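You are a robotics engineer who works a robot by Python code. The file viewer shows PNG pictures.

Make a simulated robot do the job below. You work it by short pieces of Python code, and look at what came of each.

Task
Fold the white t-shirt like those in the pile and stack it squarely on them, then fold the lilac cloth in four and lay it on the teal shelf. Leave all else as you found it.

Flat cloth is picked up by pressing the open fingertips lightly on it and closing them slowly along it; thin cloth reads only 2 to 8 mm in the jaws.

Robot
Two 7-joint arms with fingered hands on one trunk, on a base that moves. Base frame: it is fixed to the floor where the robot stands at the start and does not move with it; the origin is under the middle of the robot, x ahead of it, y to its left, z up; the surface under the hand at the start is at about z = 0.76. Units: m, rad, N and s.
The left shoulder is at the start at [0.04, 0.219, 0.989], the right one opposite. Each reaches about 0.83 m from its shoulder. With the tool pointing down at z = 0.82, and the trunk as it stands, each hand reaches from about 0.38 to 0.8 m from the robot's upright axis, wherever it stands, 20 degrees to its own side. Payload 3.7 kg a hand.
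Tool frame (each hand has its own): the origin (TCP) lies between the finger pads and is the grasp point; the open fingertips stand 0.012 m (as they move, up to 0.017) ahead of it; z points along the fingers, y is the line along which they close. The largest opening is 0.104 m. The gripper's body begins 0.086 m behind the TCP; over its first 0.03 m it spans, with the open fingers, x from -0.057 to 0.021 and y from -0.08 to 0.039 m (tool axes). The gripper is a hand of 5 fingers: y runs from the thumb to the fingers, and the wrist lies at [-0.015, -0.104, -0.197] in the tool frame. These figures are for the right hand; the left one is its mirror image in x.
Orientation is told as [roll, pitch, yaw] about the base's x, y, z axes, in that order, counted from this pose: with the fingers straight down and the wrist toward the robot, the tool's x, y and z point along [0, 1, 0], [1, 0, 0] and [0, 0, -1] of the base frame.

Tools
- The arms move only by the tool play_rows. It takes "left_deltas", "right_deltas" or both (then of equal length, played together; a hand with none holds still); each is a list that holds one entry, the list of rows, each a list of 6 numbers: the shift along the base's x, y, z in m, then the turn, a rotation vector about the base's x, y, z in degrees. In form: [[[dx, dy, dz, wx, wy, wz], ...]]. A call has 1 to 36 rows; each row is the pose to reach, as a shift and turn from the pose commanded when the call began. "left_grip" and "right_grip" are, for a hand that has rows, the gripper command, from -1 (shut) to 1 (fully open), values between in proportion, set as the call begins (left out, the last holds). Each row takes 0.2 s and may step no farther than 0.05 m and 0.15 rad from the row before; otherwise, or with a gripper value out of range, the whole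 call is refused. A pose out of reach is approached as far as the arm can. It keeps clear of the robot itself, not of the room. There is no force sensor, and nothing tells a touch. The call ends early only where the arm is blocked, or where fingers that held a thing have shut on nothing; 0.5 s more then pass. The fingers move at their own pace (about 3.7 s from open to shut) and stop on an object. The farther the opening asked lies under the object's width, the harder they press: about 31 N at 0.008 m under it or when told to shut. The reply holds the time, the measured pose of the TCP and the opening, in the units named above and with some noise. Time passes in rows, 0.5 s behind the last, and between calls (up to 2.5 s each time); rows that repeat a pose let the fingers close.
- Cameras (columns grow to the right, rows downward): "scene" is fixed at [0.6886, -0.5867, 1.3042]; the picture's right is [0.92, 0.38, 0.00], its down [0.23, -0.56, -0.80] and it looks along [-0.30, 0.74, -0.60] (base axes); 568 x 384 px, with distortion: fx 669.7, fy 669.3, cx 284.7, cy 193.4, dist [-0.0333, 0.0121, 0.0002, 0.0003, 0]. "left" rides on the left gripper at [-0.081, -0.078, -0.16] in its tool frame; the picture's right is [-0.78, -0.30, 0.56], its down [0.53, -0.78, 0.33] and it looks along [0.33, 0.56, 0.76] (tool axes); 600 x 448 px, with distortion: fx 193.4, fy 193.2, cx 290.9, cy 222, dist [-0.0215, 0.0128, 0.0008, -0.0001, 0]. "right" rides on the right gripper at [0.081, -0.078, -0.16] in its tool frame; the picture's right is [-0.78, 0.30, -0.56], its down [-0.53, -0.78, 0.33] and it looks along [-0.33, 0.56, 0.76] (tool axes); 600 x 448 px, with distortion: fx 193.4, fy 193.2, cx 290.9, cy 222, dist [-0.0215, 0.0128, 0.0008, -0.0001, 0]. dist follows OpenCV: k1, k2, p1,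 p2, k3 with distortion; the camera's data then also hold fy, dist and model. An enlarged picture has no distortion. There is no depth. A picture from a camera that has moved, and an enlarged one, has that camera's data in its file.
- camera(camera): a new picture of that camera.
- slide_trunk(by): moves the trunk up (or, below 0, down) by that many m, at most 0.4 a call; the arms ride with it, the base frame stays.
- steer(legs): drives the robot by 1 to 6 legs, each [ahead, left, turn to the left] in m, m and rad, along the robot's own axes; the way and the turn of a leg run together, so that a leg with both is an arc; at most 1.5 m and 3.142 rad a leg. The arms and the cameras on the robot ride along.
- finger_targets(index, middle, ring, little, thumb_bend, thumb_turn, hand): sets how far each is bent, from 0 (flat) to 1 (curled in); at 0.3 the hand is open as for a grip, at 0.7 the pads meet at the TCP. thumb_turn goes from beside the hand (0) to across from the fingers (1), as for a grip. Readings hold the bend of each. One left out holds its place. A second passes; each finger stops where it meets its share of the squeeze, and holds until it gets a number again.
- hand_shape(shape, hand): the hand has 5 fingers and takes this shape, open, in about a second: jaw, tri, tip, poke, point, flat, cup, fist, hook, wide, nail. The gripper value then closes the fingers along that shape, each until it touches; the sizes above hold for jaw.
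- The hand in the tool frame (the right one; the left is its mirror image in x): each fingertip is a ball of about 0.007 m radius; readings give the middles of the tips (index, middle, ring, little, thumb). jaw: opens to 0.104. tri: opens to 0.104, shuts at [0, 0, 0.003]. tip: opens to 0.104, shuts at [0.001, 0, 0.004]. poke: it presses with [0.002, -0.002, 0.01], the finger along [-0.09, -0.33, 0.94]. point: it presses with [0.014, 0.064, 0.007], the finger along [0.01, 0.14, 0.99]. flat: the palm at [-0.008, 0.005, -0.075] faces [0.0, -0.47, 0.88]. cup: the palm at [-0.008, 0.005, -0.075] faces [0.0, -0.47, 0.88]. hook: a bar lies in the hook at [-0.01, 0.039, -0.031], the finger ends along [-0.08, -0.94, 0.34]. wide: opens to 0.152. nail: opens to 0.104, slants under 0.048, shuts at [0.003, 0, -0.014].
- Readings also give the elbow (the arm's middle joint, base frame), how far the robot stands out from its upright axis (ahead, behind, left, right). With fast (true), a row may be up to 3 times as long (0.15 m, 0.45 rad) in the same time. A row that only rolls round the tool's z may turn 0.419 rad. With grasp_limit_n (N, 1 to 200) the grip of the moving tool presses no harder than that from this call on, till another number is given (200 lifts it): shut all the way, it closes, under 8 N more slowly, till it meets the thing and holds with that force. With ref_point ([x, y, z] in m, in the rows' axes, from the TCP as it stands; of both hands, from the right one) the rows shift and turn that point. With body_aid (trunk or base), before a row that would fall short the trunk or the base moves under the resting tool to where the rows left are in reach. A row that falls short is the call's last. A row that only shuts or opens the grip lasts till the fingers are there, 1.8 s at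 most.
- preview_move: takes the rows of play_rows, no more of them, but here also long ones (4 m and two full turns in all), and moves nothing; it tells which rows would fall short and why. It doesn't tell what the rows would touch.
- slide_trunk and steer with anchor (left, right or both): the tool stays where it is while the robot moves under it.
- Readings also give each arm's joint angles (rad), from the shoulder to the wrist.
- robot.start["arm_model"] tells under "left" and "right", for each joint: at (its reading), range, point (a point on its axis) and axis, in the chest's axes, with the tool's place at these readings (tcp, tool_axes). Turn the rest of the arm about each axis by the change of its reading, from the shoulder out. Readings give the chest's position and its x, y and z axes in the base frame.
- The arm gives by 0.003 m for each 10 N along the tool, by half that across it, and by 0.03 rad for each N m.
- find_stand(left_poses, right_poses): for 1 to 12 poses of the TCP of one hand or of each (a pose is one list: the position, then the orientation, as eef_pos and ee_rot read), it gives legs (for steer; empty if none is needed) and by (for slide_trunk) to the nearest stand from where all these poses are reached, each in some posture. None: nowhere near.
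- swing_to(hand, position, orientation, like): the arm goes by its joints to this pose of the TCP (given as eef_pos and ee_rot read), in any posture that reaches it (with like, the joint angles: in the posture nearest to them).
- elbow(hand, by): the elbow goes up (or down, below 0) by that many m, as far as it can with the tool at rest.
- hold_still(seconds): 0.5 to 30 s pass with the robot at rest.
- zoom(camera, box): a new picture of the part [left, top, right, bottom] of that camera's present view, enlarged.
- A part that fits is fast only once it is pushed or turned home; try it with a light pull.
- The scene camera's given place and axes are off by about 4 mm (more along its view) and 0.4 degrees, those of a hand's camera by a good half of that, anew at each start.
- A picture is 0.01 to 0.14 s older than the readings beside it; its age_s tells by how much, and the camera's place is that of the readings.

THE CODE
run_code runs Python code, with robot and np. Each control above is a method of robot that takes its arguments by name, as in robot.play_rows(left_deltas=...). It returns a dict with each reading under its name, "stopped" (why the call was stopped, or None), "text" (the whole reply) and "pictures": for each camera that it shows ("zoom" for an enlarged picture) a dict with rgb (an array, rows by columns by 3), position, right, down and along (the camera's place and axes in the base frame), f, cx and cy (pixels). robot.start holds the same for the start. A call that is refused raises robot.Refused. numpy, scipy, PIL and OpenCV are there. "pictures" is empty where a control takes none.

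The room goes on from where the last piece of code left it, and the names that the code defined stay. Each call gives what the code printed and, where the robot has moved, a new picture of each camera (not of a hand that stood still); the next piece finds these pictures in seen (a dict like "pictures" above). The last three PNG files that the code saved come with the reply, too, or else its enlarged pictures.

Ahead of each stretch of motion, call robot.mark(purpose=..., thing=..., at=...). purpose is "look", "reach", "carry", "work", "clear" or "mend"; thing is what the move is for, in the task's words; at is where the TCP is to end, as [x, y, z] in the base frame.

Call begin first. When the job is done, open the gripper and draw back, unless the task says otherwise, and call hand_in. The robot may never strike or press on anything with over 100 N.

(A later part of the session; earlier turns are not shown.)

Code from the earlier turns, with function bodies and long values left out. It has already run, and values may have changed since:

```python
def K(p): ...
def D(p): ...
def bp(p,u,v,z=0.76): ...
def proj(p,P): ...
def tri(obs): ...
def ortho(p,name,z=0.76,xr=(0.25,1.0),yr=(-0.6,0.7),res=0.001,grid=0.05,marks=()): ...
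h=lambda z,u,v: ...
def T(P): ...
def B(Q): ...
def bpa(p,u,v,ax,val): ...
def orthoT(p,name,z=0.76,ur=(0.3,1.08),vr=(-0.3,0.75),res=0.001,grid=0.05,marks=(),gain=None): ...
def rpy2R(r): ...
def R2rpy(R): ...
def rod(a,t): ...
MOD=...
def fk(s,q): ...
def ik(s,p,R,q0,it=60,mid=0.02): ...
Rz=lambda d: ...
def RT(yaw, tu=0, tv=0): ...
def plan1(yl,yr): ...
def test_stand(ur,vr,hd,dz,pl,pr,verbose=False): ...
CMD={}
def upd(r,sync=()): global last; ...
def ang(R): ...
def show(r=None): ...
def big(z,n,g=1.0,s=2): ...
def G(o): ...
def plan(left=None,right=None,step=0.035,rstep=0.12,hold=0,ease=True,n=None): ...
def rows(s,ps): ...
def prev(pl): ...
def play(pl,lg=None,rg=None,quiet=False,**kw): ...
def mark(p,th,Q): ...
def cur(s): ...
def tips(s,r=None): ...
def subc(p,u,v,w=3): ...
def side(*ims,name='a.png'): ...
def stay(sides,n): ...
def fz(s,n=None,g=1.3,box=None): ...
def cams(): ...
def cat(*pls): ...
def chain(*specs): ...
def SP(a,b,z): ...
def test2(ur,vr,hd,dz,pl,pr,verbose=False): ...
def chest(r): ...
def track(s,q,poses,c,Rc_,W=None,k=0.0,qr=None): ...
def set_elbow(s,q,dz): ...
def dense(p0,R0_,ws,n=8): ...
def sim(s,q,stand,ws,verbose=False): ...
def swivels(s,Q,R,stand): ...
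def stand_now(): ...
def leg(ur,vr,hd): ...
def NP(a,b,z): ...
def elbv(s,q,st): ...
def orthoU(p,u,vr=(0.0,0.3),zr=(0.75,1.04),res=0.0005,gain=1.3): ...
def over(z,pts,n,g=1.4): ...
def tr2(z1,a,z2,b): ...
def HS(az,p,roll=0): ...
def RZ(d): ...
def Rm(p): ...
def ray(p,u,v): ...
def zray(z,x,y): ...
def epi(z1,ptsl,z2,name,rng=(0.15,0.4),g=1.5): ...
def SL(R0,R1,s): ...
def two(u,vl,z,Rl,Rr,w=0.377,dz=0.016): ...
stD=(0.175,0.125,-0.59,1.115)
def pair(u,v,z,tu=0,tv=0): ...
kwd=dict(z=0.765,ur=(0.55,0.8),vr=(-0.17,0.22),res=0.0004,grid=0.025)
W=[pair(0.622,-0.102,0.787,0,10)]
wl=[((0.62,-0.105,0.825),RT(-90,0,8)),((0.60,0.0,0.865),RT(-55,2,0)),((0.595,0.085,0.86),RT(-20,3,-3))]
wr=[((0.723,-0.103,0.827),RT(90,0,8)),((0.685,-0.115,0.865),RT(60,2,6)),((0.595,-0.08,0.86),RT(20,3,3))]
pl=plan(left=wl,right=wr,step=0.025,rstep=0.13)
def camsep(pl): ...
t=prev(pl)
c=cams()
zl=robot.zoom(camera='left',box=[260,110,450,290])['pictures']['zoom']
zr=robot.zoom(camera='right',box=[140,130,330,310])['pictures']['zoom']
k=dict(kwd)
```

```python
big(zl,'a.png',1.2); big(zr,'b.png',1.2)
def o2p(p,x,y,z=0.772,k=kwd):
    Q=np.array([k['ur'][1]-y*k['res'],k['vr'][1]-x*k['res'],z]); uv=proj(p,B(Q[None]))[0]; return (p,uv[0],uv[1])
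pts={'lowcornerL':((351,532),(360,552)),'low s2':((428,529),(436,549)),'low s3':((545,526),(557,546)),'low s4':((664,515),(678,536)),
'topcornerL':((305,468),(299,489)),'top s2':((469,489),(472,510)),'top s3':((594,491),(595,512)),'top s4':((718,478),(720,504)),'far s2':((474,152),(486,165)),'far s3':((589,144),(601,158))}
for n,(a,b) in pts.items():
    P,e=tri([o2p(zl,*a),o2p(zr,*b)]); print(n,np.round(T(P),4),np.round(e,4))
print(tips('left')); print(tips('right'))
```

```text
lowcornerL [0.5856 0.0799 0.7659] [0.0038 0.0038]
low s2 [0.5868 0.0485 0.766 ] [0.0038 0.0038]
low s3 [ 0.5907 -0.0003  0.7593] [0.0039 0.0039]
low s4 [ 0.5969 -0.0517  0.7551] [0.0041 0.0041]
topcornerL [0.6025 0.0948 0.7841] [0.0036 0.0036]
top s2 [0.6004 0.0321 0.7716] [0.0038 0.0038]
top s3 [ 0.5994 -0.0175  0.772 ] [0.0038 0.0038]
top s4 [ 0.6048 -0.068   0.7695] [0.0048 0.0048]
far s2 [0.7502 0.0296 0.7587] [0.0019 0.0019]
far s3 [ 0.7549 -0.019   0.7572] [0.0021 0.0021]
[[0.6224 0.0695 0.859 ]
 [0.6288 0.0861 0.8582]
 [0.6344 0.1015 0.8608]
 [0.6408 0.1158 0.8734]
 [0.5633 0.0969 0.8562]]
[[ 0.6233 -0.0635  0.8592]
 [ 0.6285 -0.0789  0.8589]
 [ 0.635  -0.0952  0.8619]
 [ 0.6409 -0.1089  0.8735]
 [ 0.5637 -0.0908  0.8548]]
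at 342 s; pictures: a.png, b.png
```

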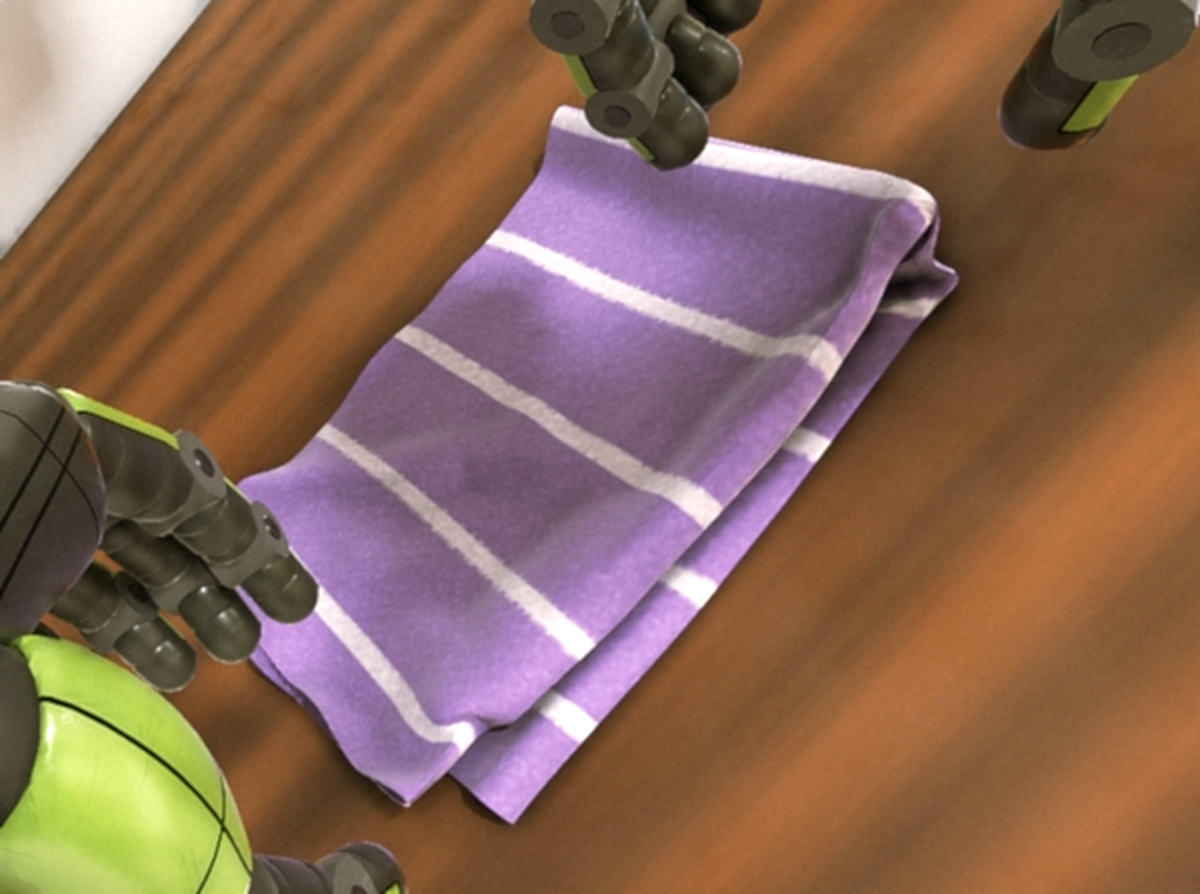

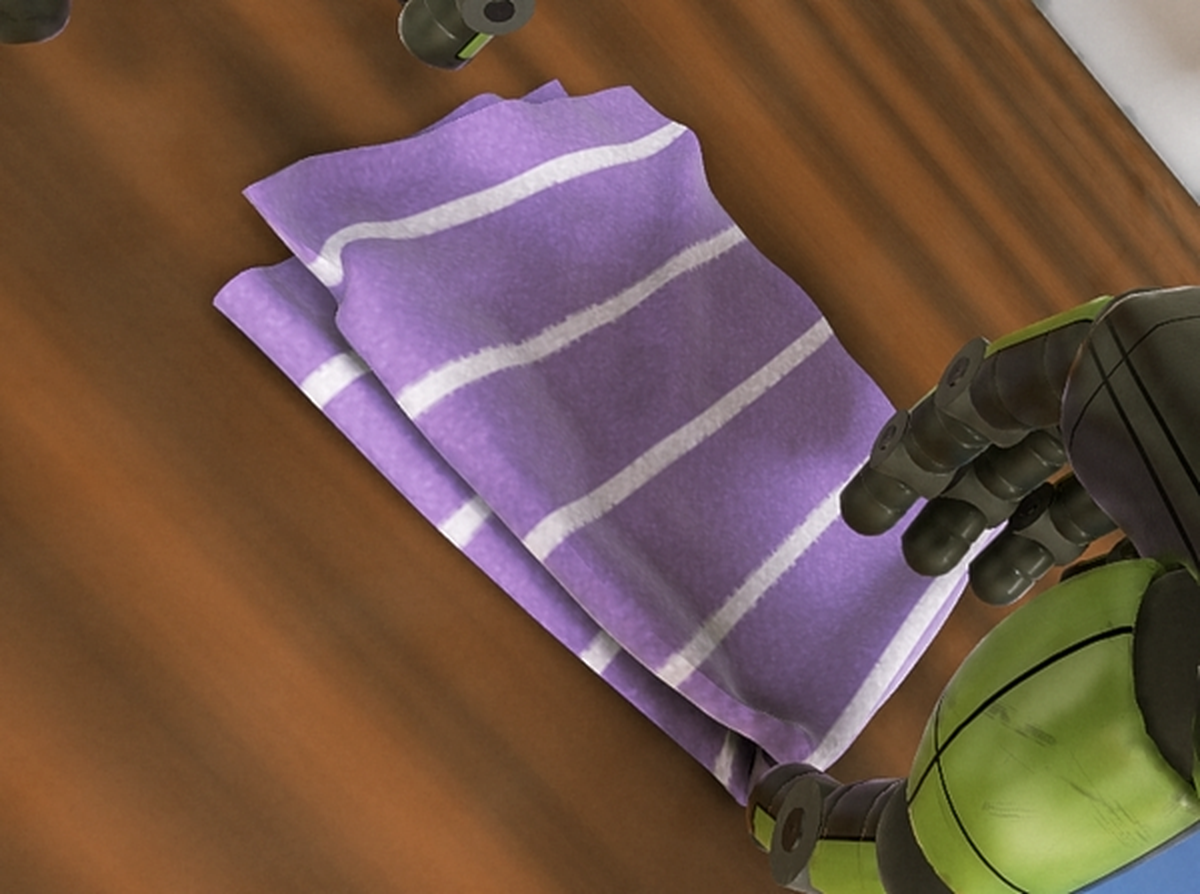

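```python
print(MOD['left']['rng'], MOD['right']['rng'])
RL=RT(-27,3,-3); RR=RT(27,3,3)
PL=np.array([0.607,0.053,0.770]); PR=np.array([0.617,-0.077,0.770])
up=np.array([0,0,1.])
pl=plan(left=[(PL+0.03*up,RL),(PL,RL)],right=[(PR+0.03*up,RR),(PR,RR)],step=0.02)
t=prev(pl); print(len(pl['left']))
def camsep2(pl):
    return np.round([np.linalg.norm(a+Ra@np.array([-0.081,-0.078,-0.16])-b-Rb@np.array([0.081,-0.078,-0.16])) for (a,Ra),(b,Rb) in zip(pl['left'],pl['right'])],3)
print(camsep2(pl))
print(stand_now())
print(last.keys())
```

```text
[[-1.1519  2.9671]
 [-0.4014  2.5656]
 [-2.5656  2.5656]
 [ 0.0349  2.5133]
 [-2.8623  2.8623]
 [-2.0071  2.0071]
 [-3.002   3.002 ]] [[-1.1519  2.9671]
 [-0.4014  2.5656]
 [-2.5656  2.5656]
 [ 0.0349  2.5133]
 [-2.8623  2.8623]
 [-2.0071  2.0071]
 [-3.002   3.002 ]]
PREVIEW 6 rows: every row is in reach
left fingertips at the last pose, as now bent (base frame): [[0.599, -0.207, 0.768], [0.612, -0.196, 0.768], [0.625, -0.185, 0.772], [0.637, -0.176, 0.783], [0.561, -0.154, 0.766]]
right fingertips at the last pose, as now bent (base frame): [[0.574, -0.295, 0.768], [0.576, -0.312, 0.768], [0.578, -0.328, 0.772], [0.579, -0.344, 0.783], [0.51, -0.306, 0.765]]
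6
[0.078 0.071 0.07  0.074 0.074 0.074]
(np.float64(0.17629550208878603), np.float64(0.12587484237631777), np.float64(0.04112488746330771))
dict_keys(['stopped', 'text', 'clock', 'left_eef_pos', 'left_ee_rot', 'left_opening', 'left_shape', 'left_bend', 'left_fingertips', 'left_joint angles', 'left_elbow', 'right_eef_pos', 'right_ee_rot', 'right_opening', 'right_shape', 'right_bend', 'right_fingertips', 'right_joint angles', 'right_elbow', "left joints allow a turn about the tool's z of", "right joints allow a turn about the tool's z of", 'trunk travel left (down, up)', 'robot x, y, heading', 'stands out', 'chest position', 'chest axes', 'pictures'])
at 342 s; pictures: scene
```

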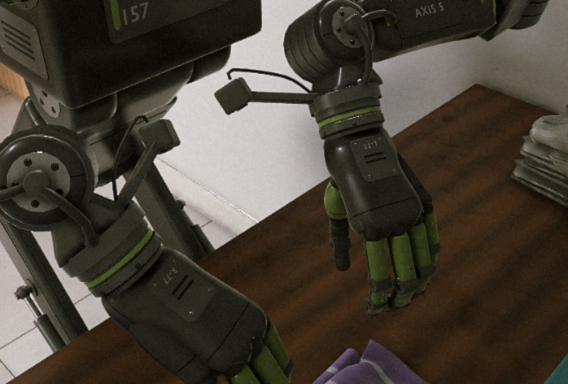

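```python
print(last['trunk travel left (down, up)'], last['stands out'])
qs={}
for s,P,R in (('left',PL,RL),('right',PR,RR)):
    qs[s],txt=sim(s,np.array(last[s+'_joint angles']),(0.176,0.126,0,1.115),[(P,R),(P+[0.04,0,0.18],R)]); print(txt,np.round(qs[s],2))
for ub,vb,cz in ((0.176,0.126,1.235),(0.23,0.126,1.235),(0.26,0.126,1.235)):
  for tu in (35,45,55):
    o=[]
    for s,sg in (('left',1),('right',-1)):
        v0=0.035+sg*0.065; R=RT(-sg*27,tu,-sg*3)
        ws=[((0.70,v0,1.27),RT(-sg*27,tu*0.7,-sg*3)),((0.985,v0,1.26),R),((0.96,v0,1.2),R),((0.90,v0,1.135),R),((0.855,v0,1.113),R)]
        q,txt=sim(s,qs[s],(ub,vb,0,cz),ws); o.append(txt)
    print(ub,tu,o)
```

```text
[-0.354, 0.118] [0.49, 0.37, 0.36, 0.58]
l: err 0.000 mg 0.46(j4) elb vmax 0.44 zmin 1.00 [ 1.51  0.28 -1.43  1.83  0.93 -1.35  1.12]
r: err 0.000 mg 0.23(j4) elb vmax -0.37 zmin 1.02 [ 1.29  1.09 -1.15  2.05  1.23 -1.13  0.5 ]
0.176 35 ['l: err 0.422 mg 0.00(j2) elb vmax 0.44 zmin 1.04', 'r: err 0.000 mg 0.44(j4) elb vmax -0.14 zmin 1.16']
0.176 45 ['l: err 0.000 mg 0.29(j2) elb vmax 0.45 zmin 1.17', 'r: err 0.000 mg 0.41(j4) elb vmax -0.18 zmin 1.12']
0.176 55 ['l: err 0.000 mg 0.40(j2) elb vmax 0.46 zmin 1.14', 'r: err 0.000 mg 0.35(j4) elb vmax -0.21 zmin 1.07']
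0.23 35 ['l: err 0.000 mg 0.46(j2) elb vmax 0.45 zmin 1.19', 'r: err 0.000 mg 0.34(j4) elb vmax -0.22 zmin 1.15']
0.23 45 ['l: err 0.000 mg 0.45(j4) elb vmax 0.45 zmin 1.17', 'r: err 0.000 mg 0.26(j4) elb vmax -0.24 zmin 1.12']
0.23 55 ['l: err 0.000 mg 0.37(j4) elb vmax 0.46 zmin 1.15', 'r: err 0.000 mg 0.17(j4) elb vmax -0.25 zmin 1.08']
0.26 35 ['l: err 0.000 mg 0.43(j6) elb vmax 0.45 zmin 1.19', 'r: err 0.000 mg 0.26(j4) elb vmax -0.24 zmin 1.16']
0.26 45 ['l: err 0.000 mg 0.36(j4) elb vmax 0.45 zmin 1.17', 'r: err 0.000 mg 0.16(j4) elb vmax -0.26 zmin 1.13']
0.26 55 ['l: err 0.000 mg 0.29(j4) elb vmax 0.46 zmin 1.16', 'r: err 0.000 mg 0.08(j4) elb vmax -0.27 zmin 1.09']
at 342 s; pictures: none, as the robot has not moved
```

```python
mark('reach','lilac cloth',PL)
r=play(pl,lg=G(0.05),rg=G(0.05))
print(tips('left')); print(tips('right'))
zl=robot.zoom(camera='left',box=[230,130,420,320])['pictures']['zoom']
zr=robot.zoom(camera='right',box=[170,130,360,320])['pictures']['zoom']
big(zl,'a.png',1.3); big(zr,'b.png',1.3)
```

```text
t 344.0 stopped None robot [0.2107, 0.0503, -0.385] chest [0.2133, 0.0522, 1.117]
  left [0.6058 0.0537 0.7724] cmd [0.607 0.053 0.77 ] yaw -27 z [ 0.05 -0.05 -1.  ] open 0.05 q [1.183, 0.283, -1.682, 1.857, 0.463, -1.203, 1.321] elb [0.51 0.42 1.  ]
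  right [ 0.6167 -0.0759  0.7741] cmd [ 0.617 -0.077  0.77 ] yaw 27 z [ 0.05  0.05 -1.  ] open 0.0493 q [0.894, 1.126, -1.319, 2.075, 0.73, -0.775, 0.695] elb [ 0.34 -0.37  1.03]
[[0.6312 0.0335 0.771 ]
 [0.6396 0.0492 0.7704]
 [0.6471 0.0638 0.7731]
 [0.6551 0.0772 0.7858]
 [0.576  0.0681 0.7679]]
[[ 0.6432 -0.0565  0.773 ]
 [ 0.6502 -0.0713  0.7728]
 [ 0.6586 -0.0866  0.7758]
 [ 0.6661 -0.0995  0.7875]
 [ 0.5873 -0.0907  0.7686]]
at 344 s; pictures: scene, right, left, a.png, b.png
```

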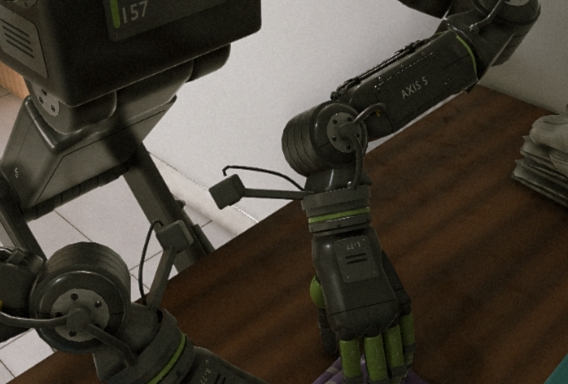

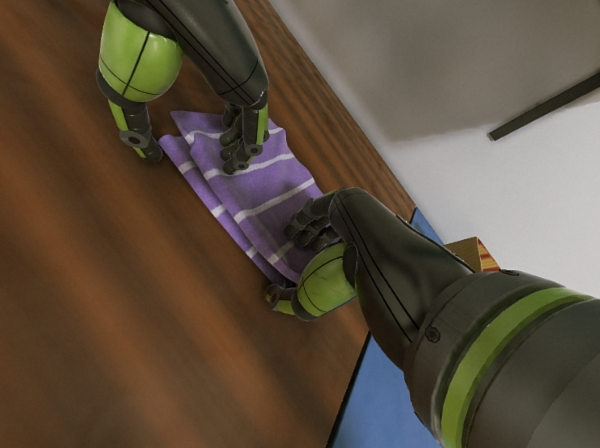

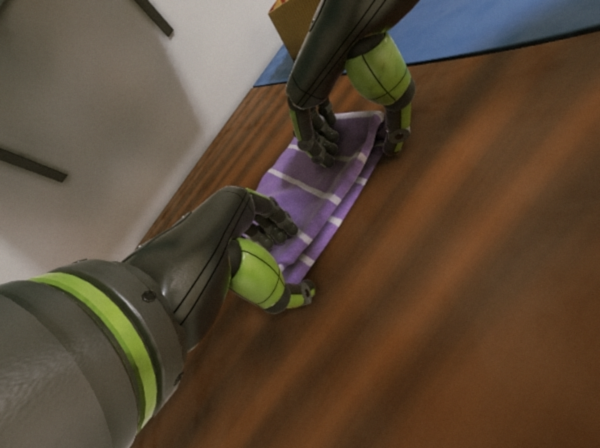

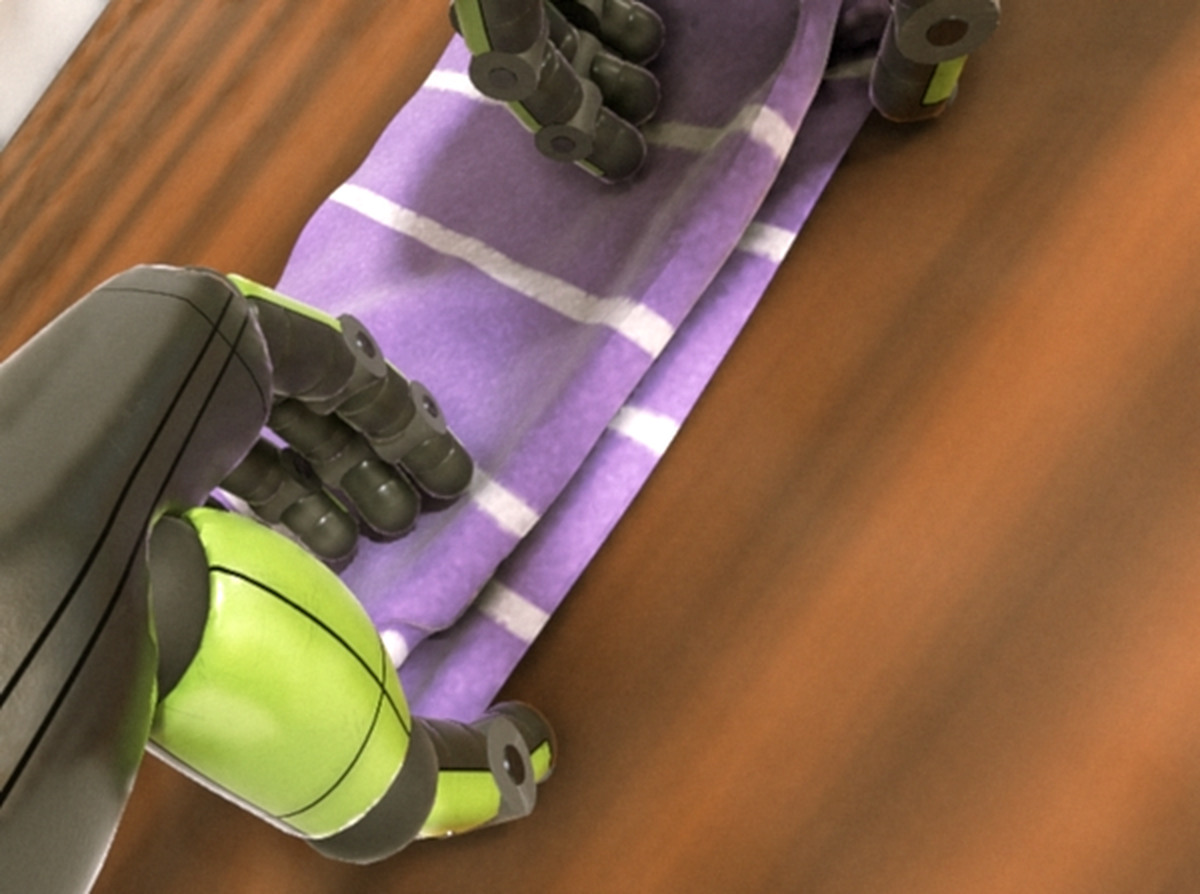

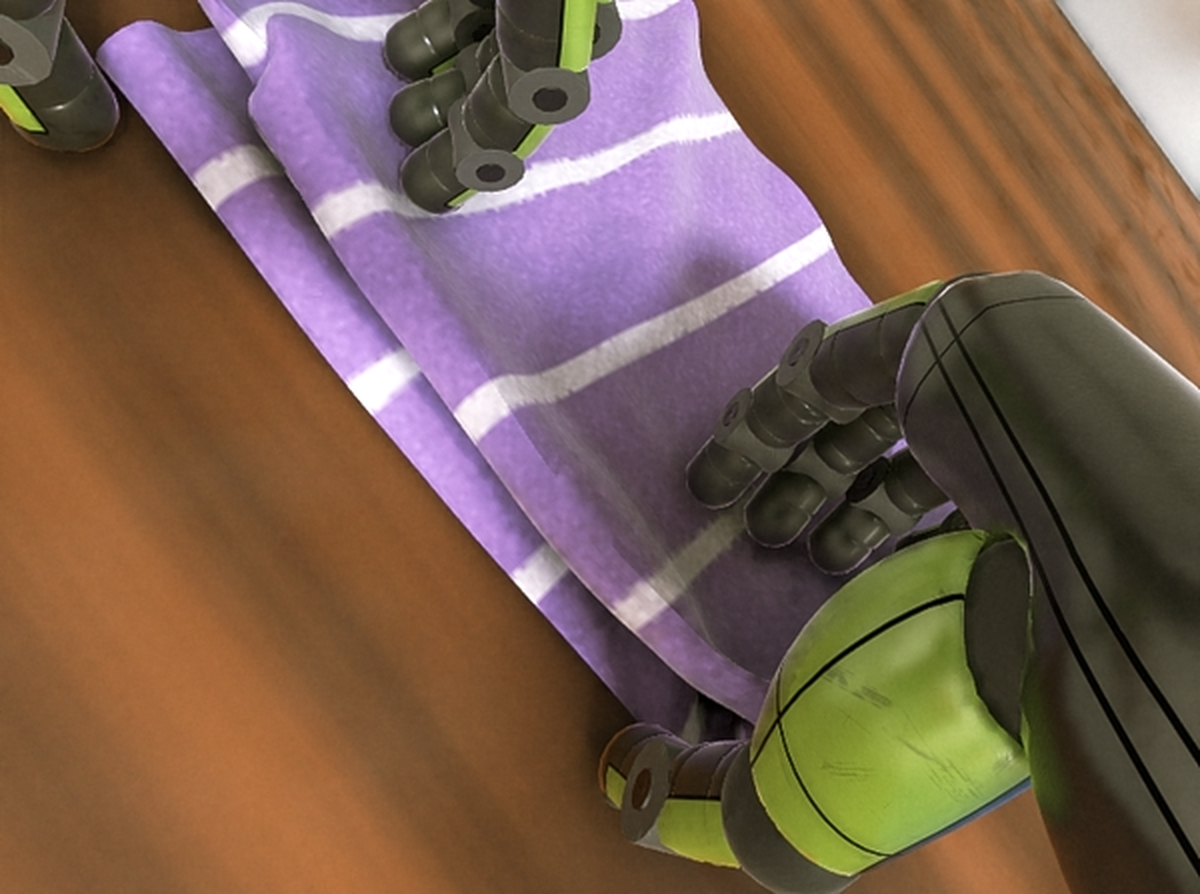

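```python
mark('reach','lilac cloth',PL)
r=play(stay(('left','right'),11),lg=-1,rg=-1)
print(tips('left')); print(tips('right'))
zl=robot.zoom(camera='left',box=[230,130,420,320])['pictures']['zoom']
zr=robot.zoom(camera='right',box=[170,130,360,320])['pictures']['zoom']
big(zl,'a.png',1.3); big(zr,'b.png',1.3)
```

```text
t 348.7 stopped None robot [0.2107, 0.0503, -0.385] chest [0.2134, 0.0517, 1.1168]
  left [0.606  0.0528 0.773 ] cmd [0.607 0.053 0.77 ] yaw -27 z [ 0.05 -0.06 -1.  ] open 0.0 q [1.183, 0.283, -1.681, 1.859, 0.459, -1.201, 1.323] elb [0.51 0.42 1.  ]
  right [ 0.6165 -0.0757  0.7724] cmd [ 0.617 -0.077  0.77 ] yaw 27 z [ 0.06  0.05 -1.  ] open 0.0 q [0.885, 1.127, -1.319, 2.08, 0.705, -0.766, 0.705] elb [ 0.34 -0.37  1.02]
[[0.6069 0.0446 0.7694]
 [0.6118 0.0617 0.7689]
 [0.6174 0.0779 0.7721]
 [0.626  0.0896 0.7839]
 [0.5978 0.0557 0.7682]]
[[ 0.6114 -0.072   0.7698]
 [ 0.6188 -0.087   0.7705]
 [ 0.628  -0.1012  0.7727]
 [ 0.6371 -0.114   0.7834]
 [ 0.6026 -0.0824  0.7693]]
at 349 s; pictures: scene, right, left, a.png, b.png
```

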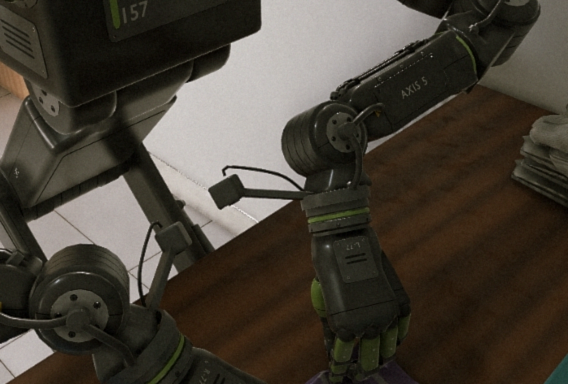

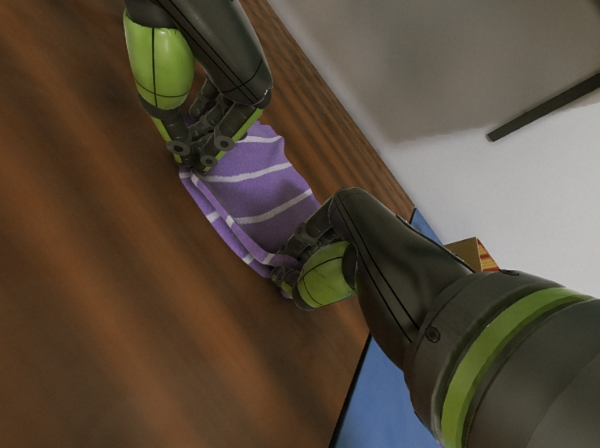

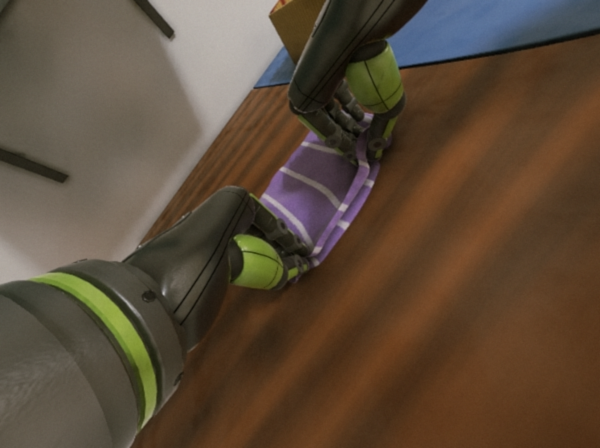

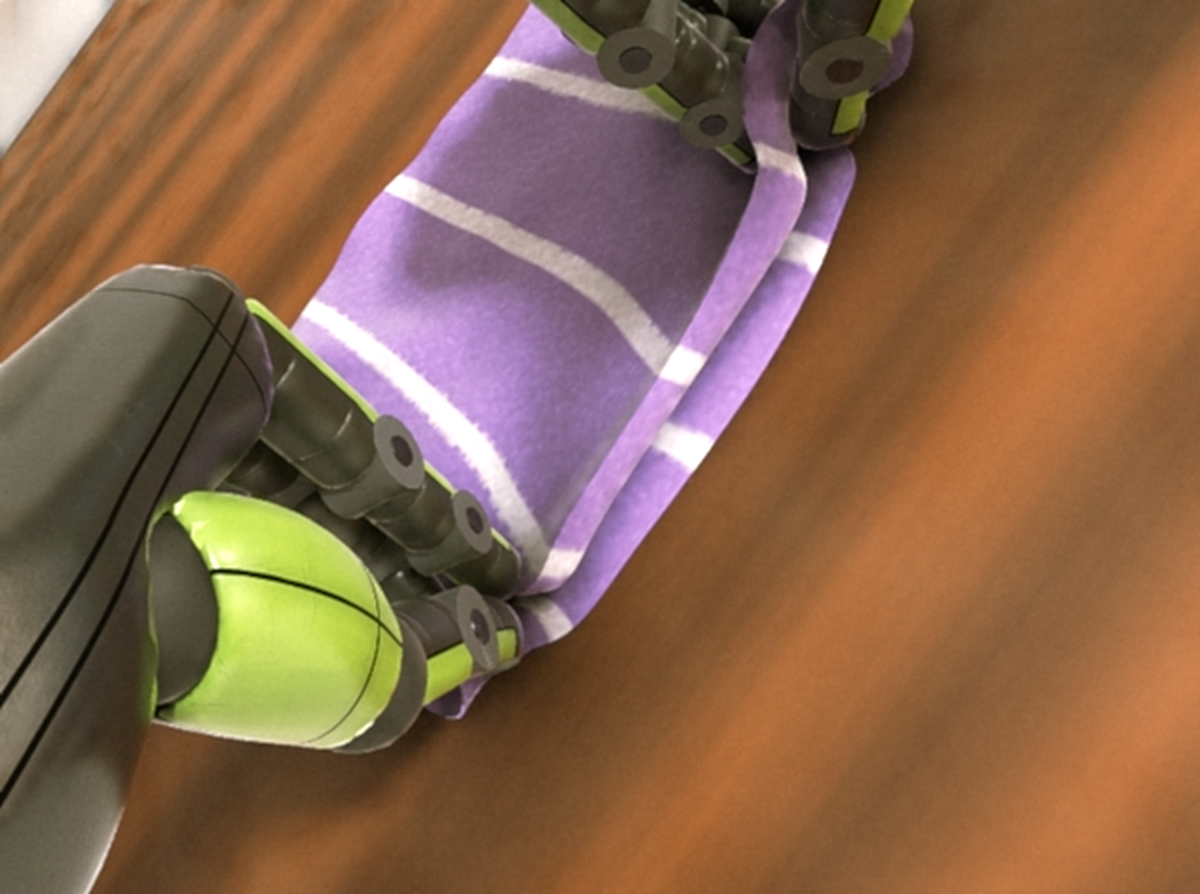

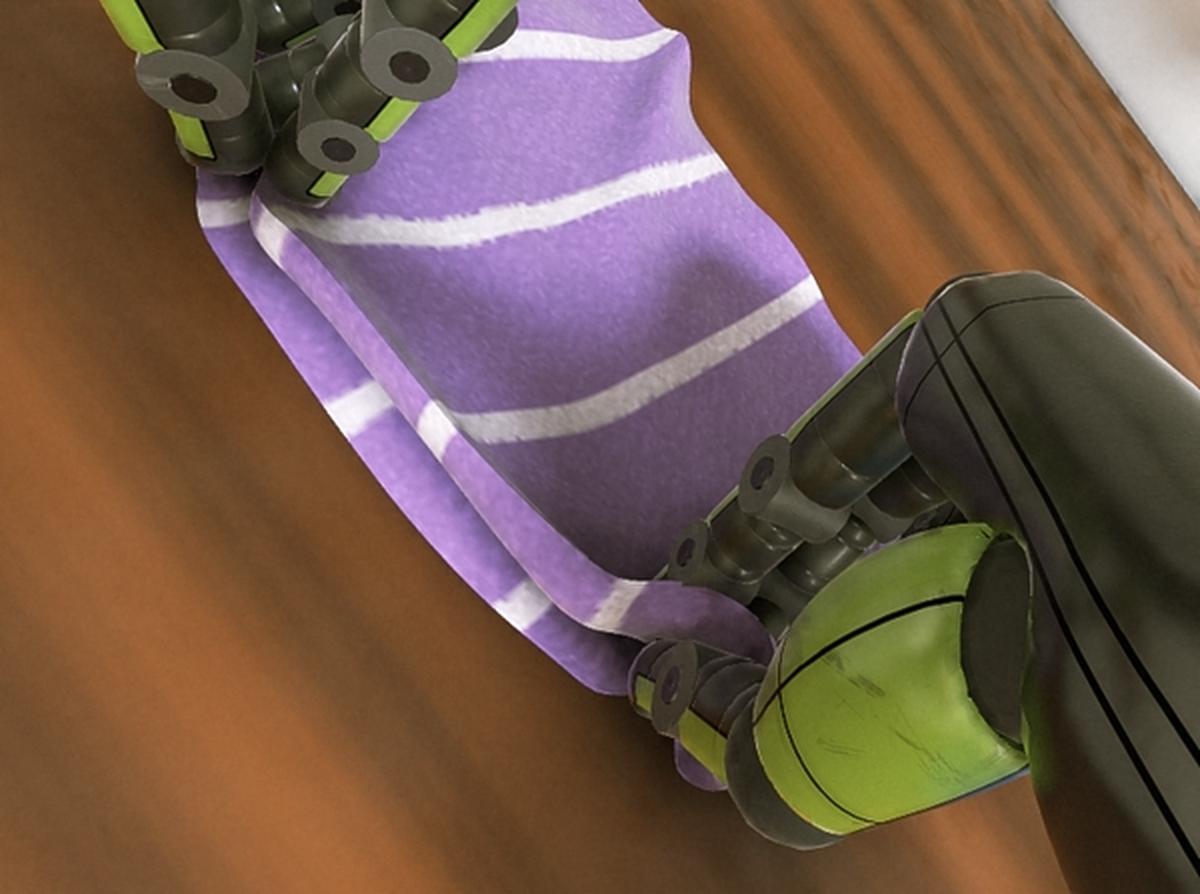

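```python
mark('carry','lilac cloth',PL+[0.004,0,0.035])
pl=plan(left=[(PL+[0.004,0,0.035],RT(-27,6,-3))],right=[(PR+[0.002,0,0.035],RT(27,6,3))],step=0.01)
r=play(pl)
zl=robot.zoom(camera='left',box=[230,130,420,320])['pictures']['zoom']
zr=robot.zoom(camera='right',box=[170,130,360,320])['pictures']['zoom']
big(zl,'a.png',1.3); big(zr,'b.png',1.3)
```

```text
t 350.2 stopped None robot [0.2107, 0.0503, -0.385] chest [0.2145, 0.0511, 1.1167]
  left [0.6105 0.0534 0.8057] cmd [0.611 0.053 0.805] yaw -27 z [ 0.11 -0.05 -0.99] open 0.0 q [1.227, 0.286, -1.649, 1.922, 0.464, -1.274, 1.316] elb [0.51 0.42 1.01]
  right [ 0.6187 -0.0769  0.8053] cmd [ 0.619 -0.077  0.805] yaw 27 z [ 0.1   0.05 -0.99] open 0.0 q [0.915, 1.168, -1.279, 2.155, 0.709, -0.806, 0.717] elb [ 0.33 -0.37  1.03]
at 351 s; pictures: scene, right, left, a.png, b.png
```

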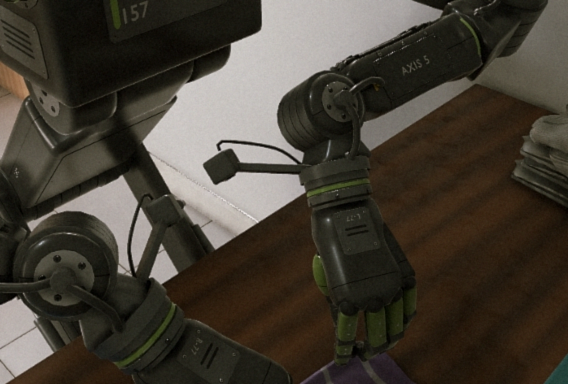

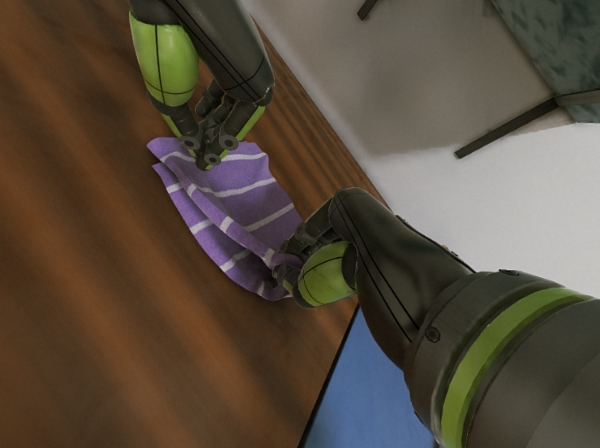

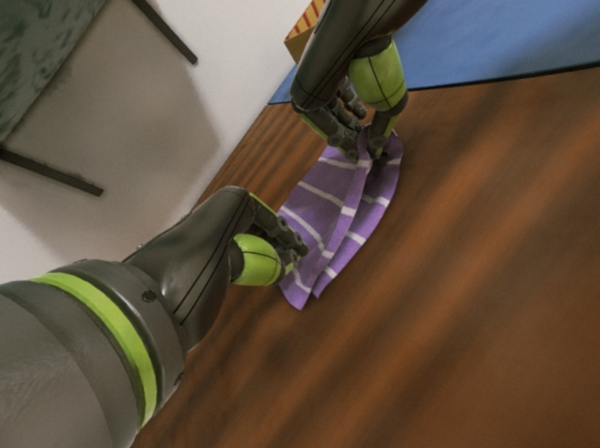

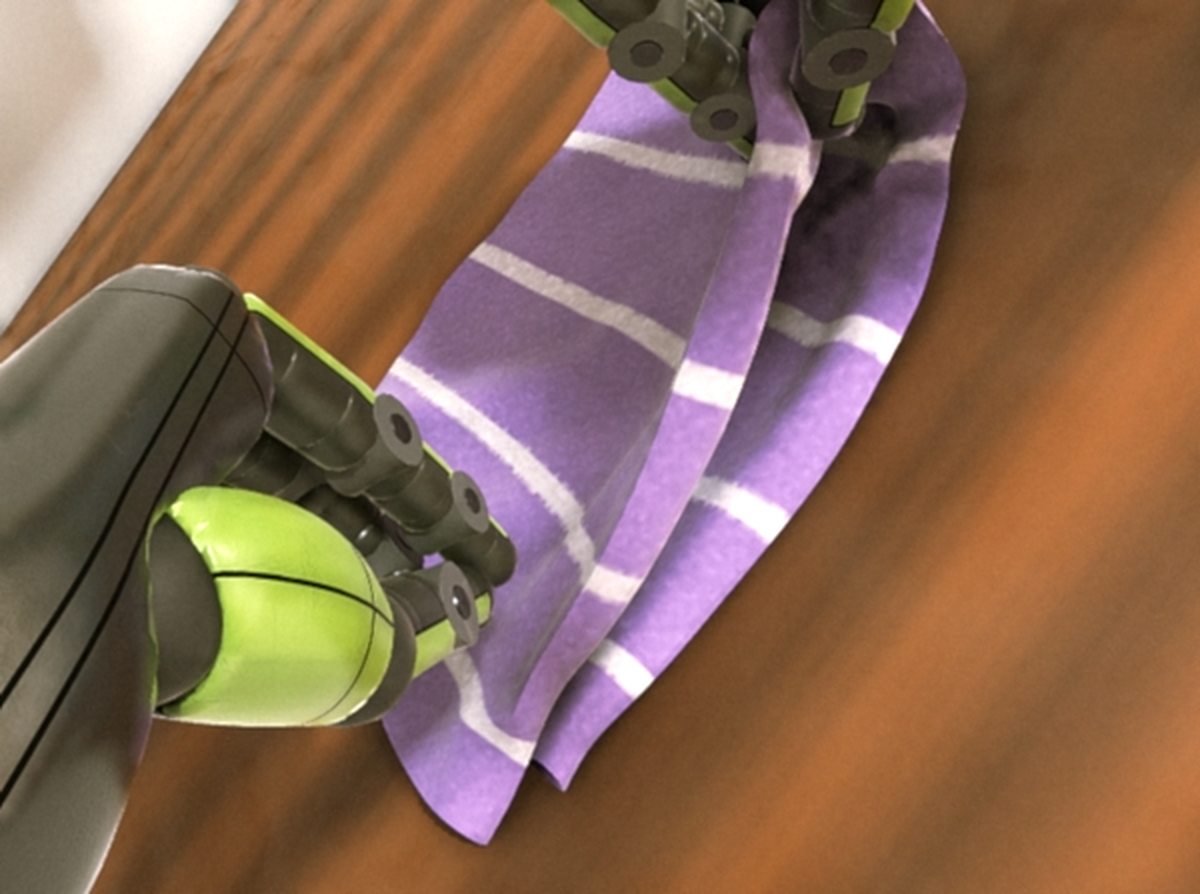

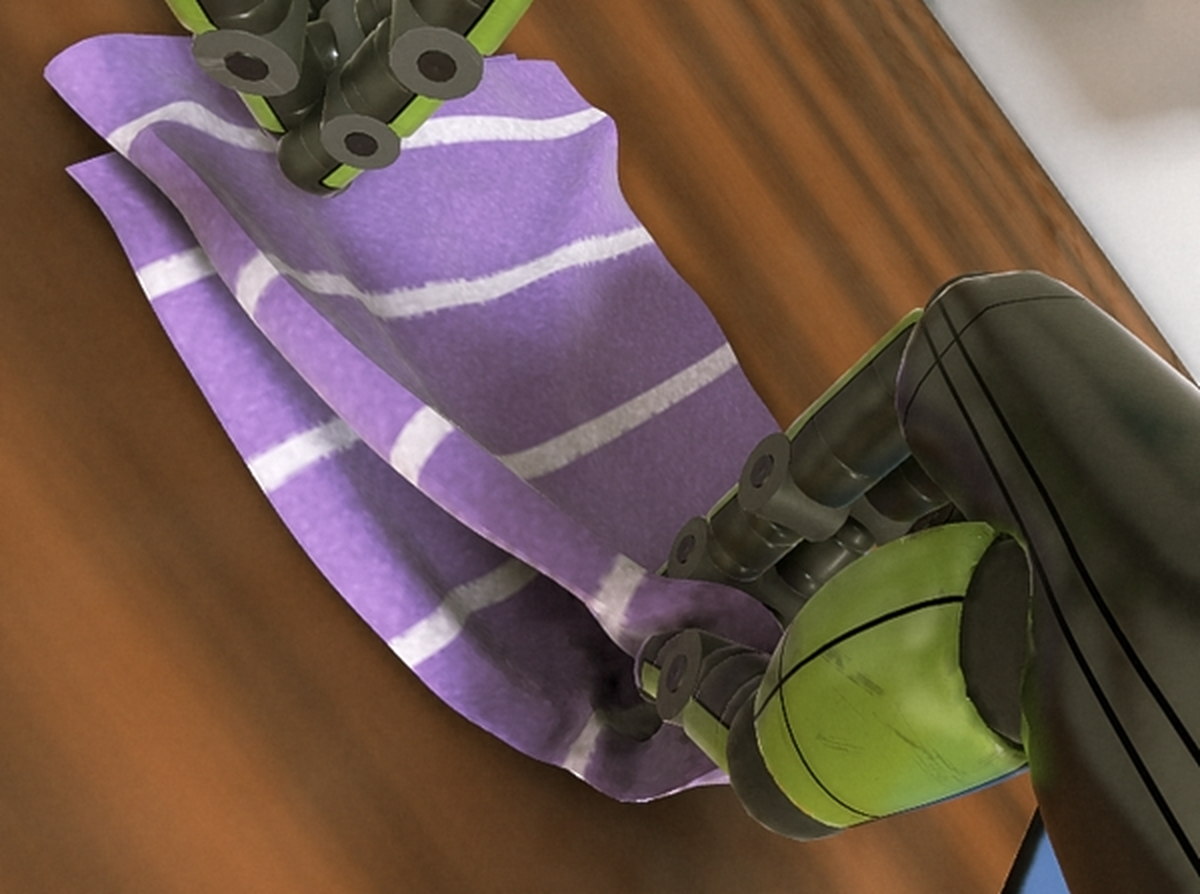

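```python
mark('mend','lilac cloth',PR+[-0.004,0,0.012])
RL=RT(-20,2,-5); RR=RT(20,2,5)
pl=plan(left=[((0.607,0.058,0.815),RL)],right=[(PR+[-0.004,0,0.012],RT(27,4,3))],step=0.01)
print(camsep2(pl))
r=play(pl,lg=G(0.066),quiet=True)
pl=plan(left=[((0.607,0.058,0.815),RL)],right=[((0.612,-0.080,0.815),RR)],step=0.01)
for s in pl: pl[s]=[CMD[s]]*4+pl[s]
print(camsep2(pl))
r=play(pl,rg=G(0.066))
print(tips('left')); print(tips('right'))
zl=robot.zoom(camera='left',box=[230,130,420,320])['pictures']['zoom']
zr=robot.zoom(camera='right',box=[140,120,340,320])['pictures']['zoom']
k=dict(kwd); k['z']=0.768; k['ur']=(0.53,0.78)
orthoT(zl,'ol.png',**k); orthoT(zr,'or.png',**k);big(zr,'b.png',1.3)
```

```text
[0.073 0.074 0.079 0.081]
[0.081 0.081 0.081 0.081 0.078 0.073 0.07  0.068 0.067]
t 355.4 stopped None robot [0.2107, 0.0503, -0.385] chest [0.2145, 0.0511, 1.1167]
  left [0.6071 0.0584 0.8148] cmd [0.607 0.058 0.815] yaw -20 z [ 0.04 -0.09 -1.  ] open 0.0661 q [1.213, 0.29, -1.587, 1.932, 0.529, -1.351, 1.395] elb [0.51 0.42 1.01]
  right [ 0.612  -0.0797  0.8155] cmd [ 0.612 -0.08   0.815] yaw 20 z [ 0.03  0.09 -1.  ] open 0.0665 q [0.922, 1.175, -1.237, 2.176, 0.773, -0.897, 0.822] elb [ 0.33 -0.37  1.04]
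[[0.6426 0.0392 0.8139]
 [0.6478 0.0549 0.813 ]
 [0.653  0.0702 0.8162]
 [0.6604 0.0848 0.8271]
 [0.5691 0.072  0.8092]]
[[ 0.6474 -0.0606  0.8146]
 [ 0.6537 -0.0759  0.8133]
 [ 0.6588 -0.092   0.8164]
 [ 0.6667 -0.1055  0.827 ]
 [ 0.5731 -0.0933  0.8104]]
at 355 s; pictures: scene, right, left, ol.png, or.png, b.png
```

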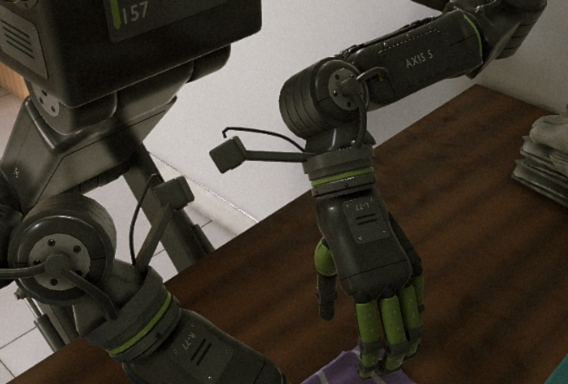

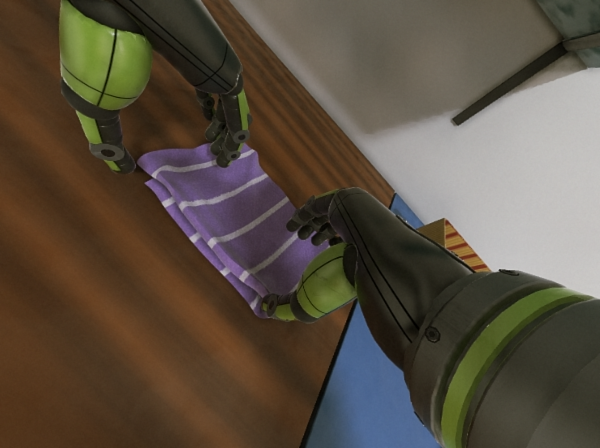

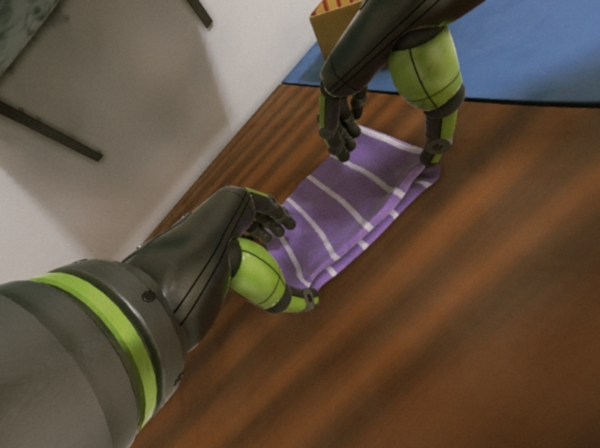

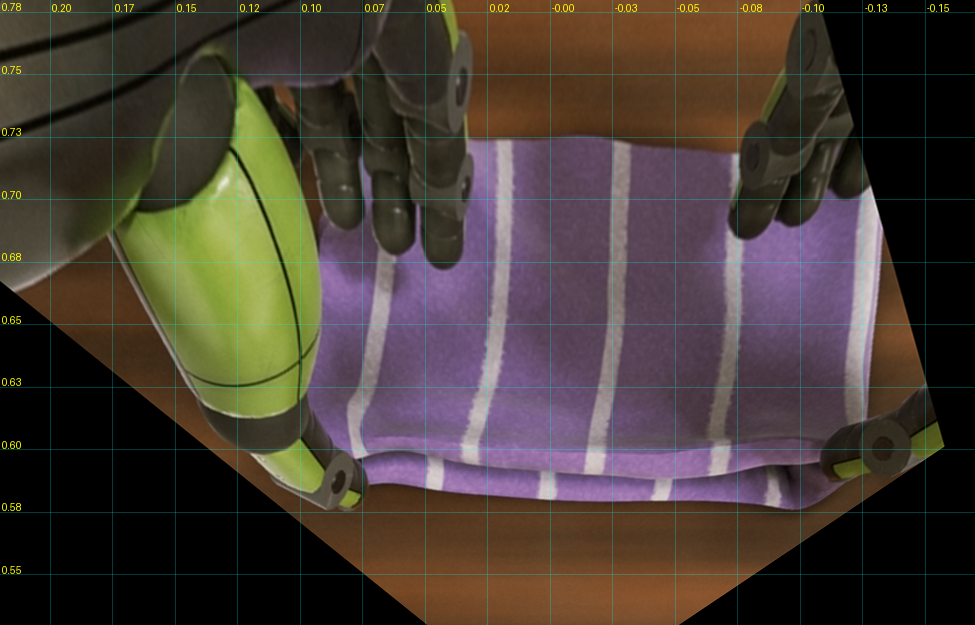

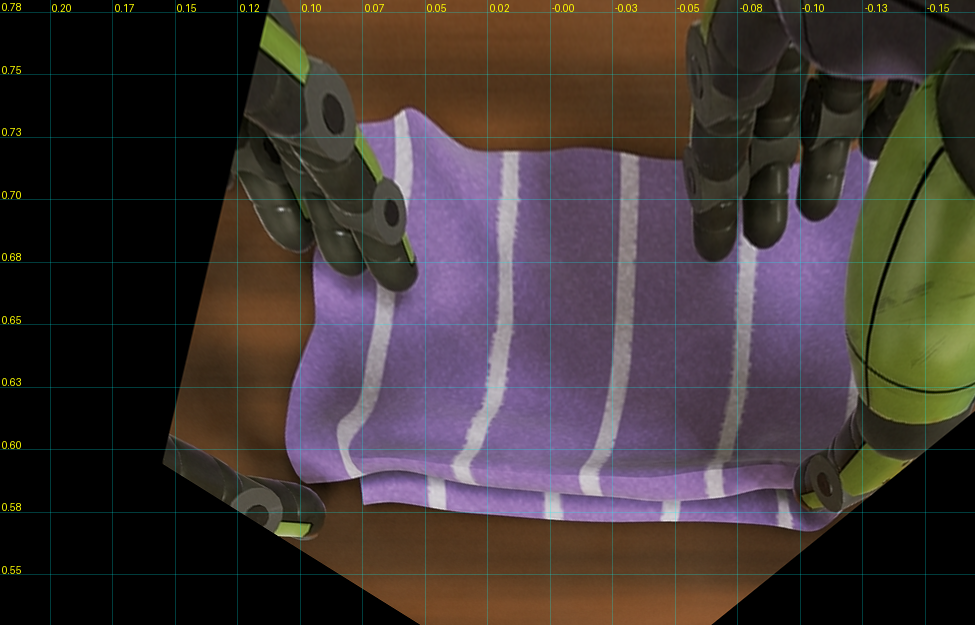

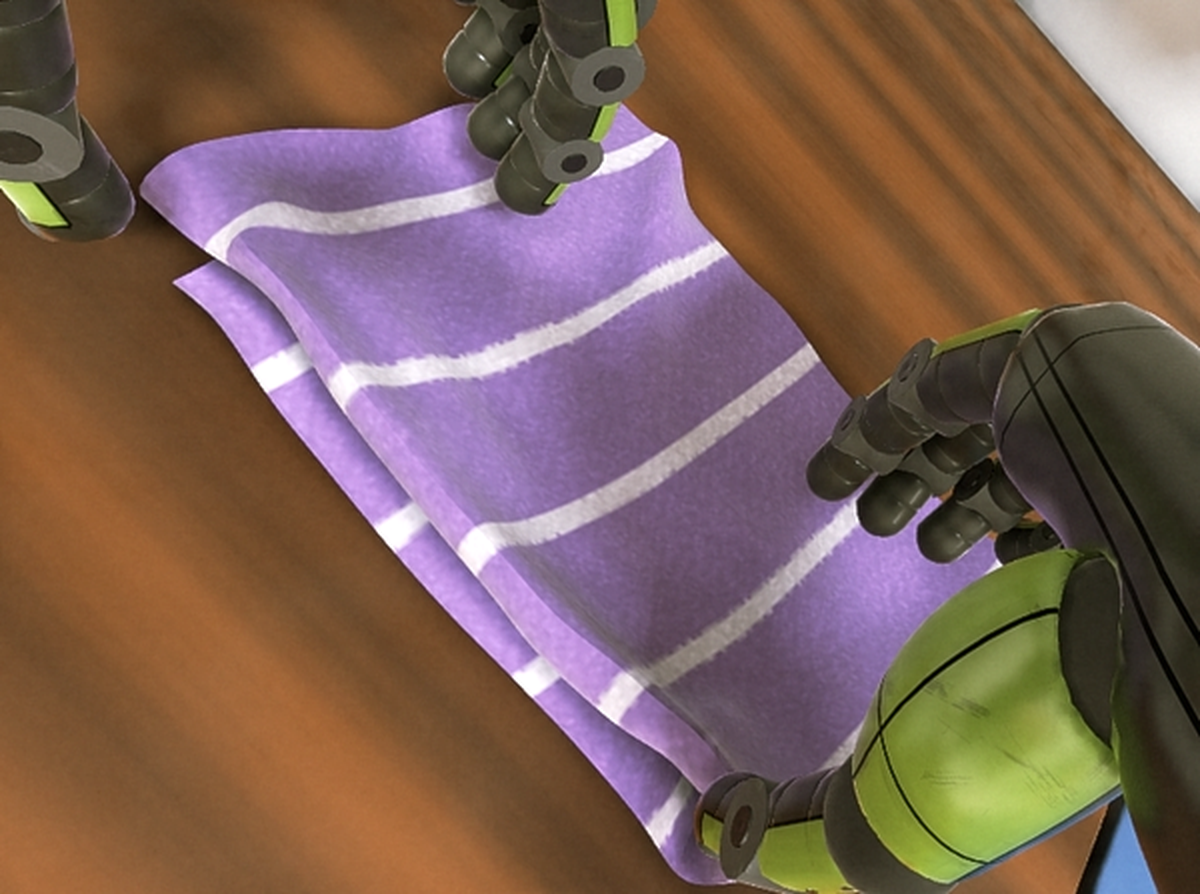

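```python
RL=RT(-20,0,-5.5); RR=RT(20,0,5.5)
PL=np.array([0.634,0.048,0.770]); PR=np.array([0.623,-0.083,0.770])
pl=plan(left=[(PL+[-0.002,0,0.02],RL),(PL,RL)],right=[(PR+[-0.001,0,0.02],RR),(PR,RR)],step=0.015)
print(camsep2(pl)); t=prev(pl)
if 'every row' in t:
    mark('reach','lilac cloth',PL)
    r=play(pl)
    print(tips('left')); print(tips('right'))
    zl=robot.zoom(camera='left',box=[230,130,420,320])['pictures']['zoom']
    zr=robot.zoom(camera='right',box=[170,130,360,320])['pictures']['zoom']
    big(zl,'a.png',1.3); big(zr,'b.png',1.3)
```

```text
[0.065 0.064 0.064 0.064 0.064]
PREVIEW 5 rows: every row is in reach
left fingertips at the last pose, as now bent (base frame): [[0.631, -0.225, 0.768], [0.643, -0.213, 0.766], [0.653, -0.201, 0.769], [0.665, -0.19, 0.78], [0.575, -0.167, 0.766]]
right fingertips at the last pose, as now bent (base frame): [[0.586, -0.306, 0.768], [0.586, -0.323, 0.766], [0.585, -0.341, 0.769], [0.587, -0.356, 0.78], [0.505, -0.309, 0.766]]
t 356.8 stopped None robot [0.2107, 0.0503, -0.385] chest [0.2136, 0.0523, 1.1172]
  left [0.6335 0.0484 0.7722] cmd [0.634 0.048 0.77 ] yaw -20 z [ 0.  -0.1 -1. ] open 0.0661 q [1.161, 0.253, -1.609, 1.74, 0.522, -1.196, 1.342] elb [0.5  0.41 0.99]
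  right [ 0.623  -0.0824  0.7743] cmd [ 0.623 -0.083  0.77 ] yaw 20 z [-0.    0.09 -1.  ] open 0.0665 q [0.871, 1.114, -1.265, 2.046, 0.768, -0.827, 0.771] elb [ 0.34 -0.37  1.02]
[[0.6689 0.0292 0.7703]
 [0.6741 0.0448 0.769 ]
 [0.6794 0.0601 0.7719]
 [0.6872 0.0749 0.7824]
 [0.5954 0.0619 0.7678]]
[[ 0.6583 -0.0633  0.7721]
 [ 0.6645 -0.0786  0.7705]
 [ 0.6697 -0.0947  0.7733]
 [ 0.678  -0.1082  0.7836]
 [ 0.5831 -0.096   0.7697]]
at 357 s; pictures: scene, right, left, a.png, b.png
```

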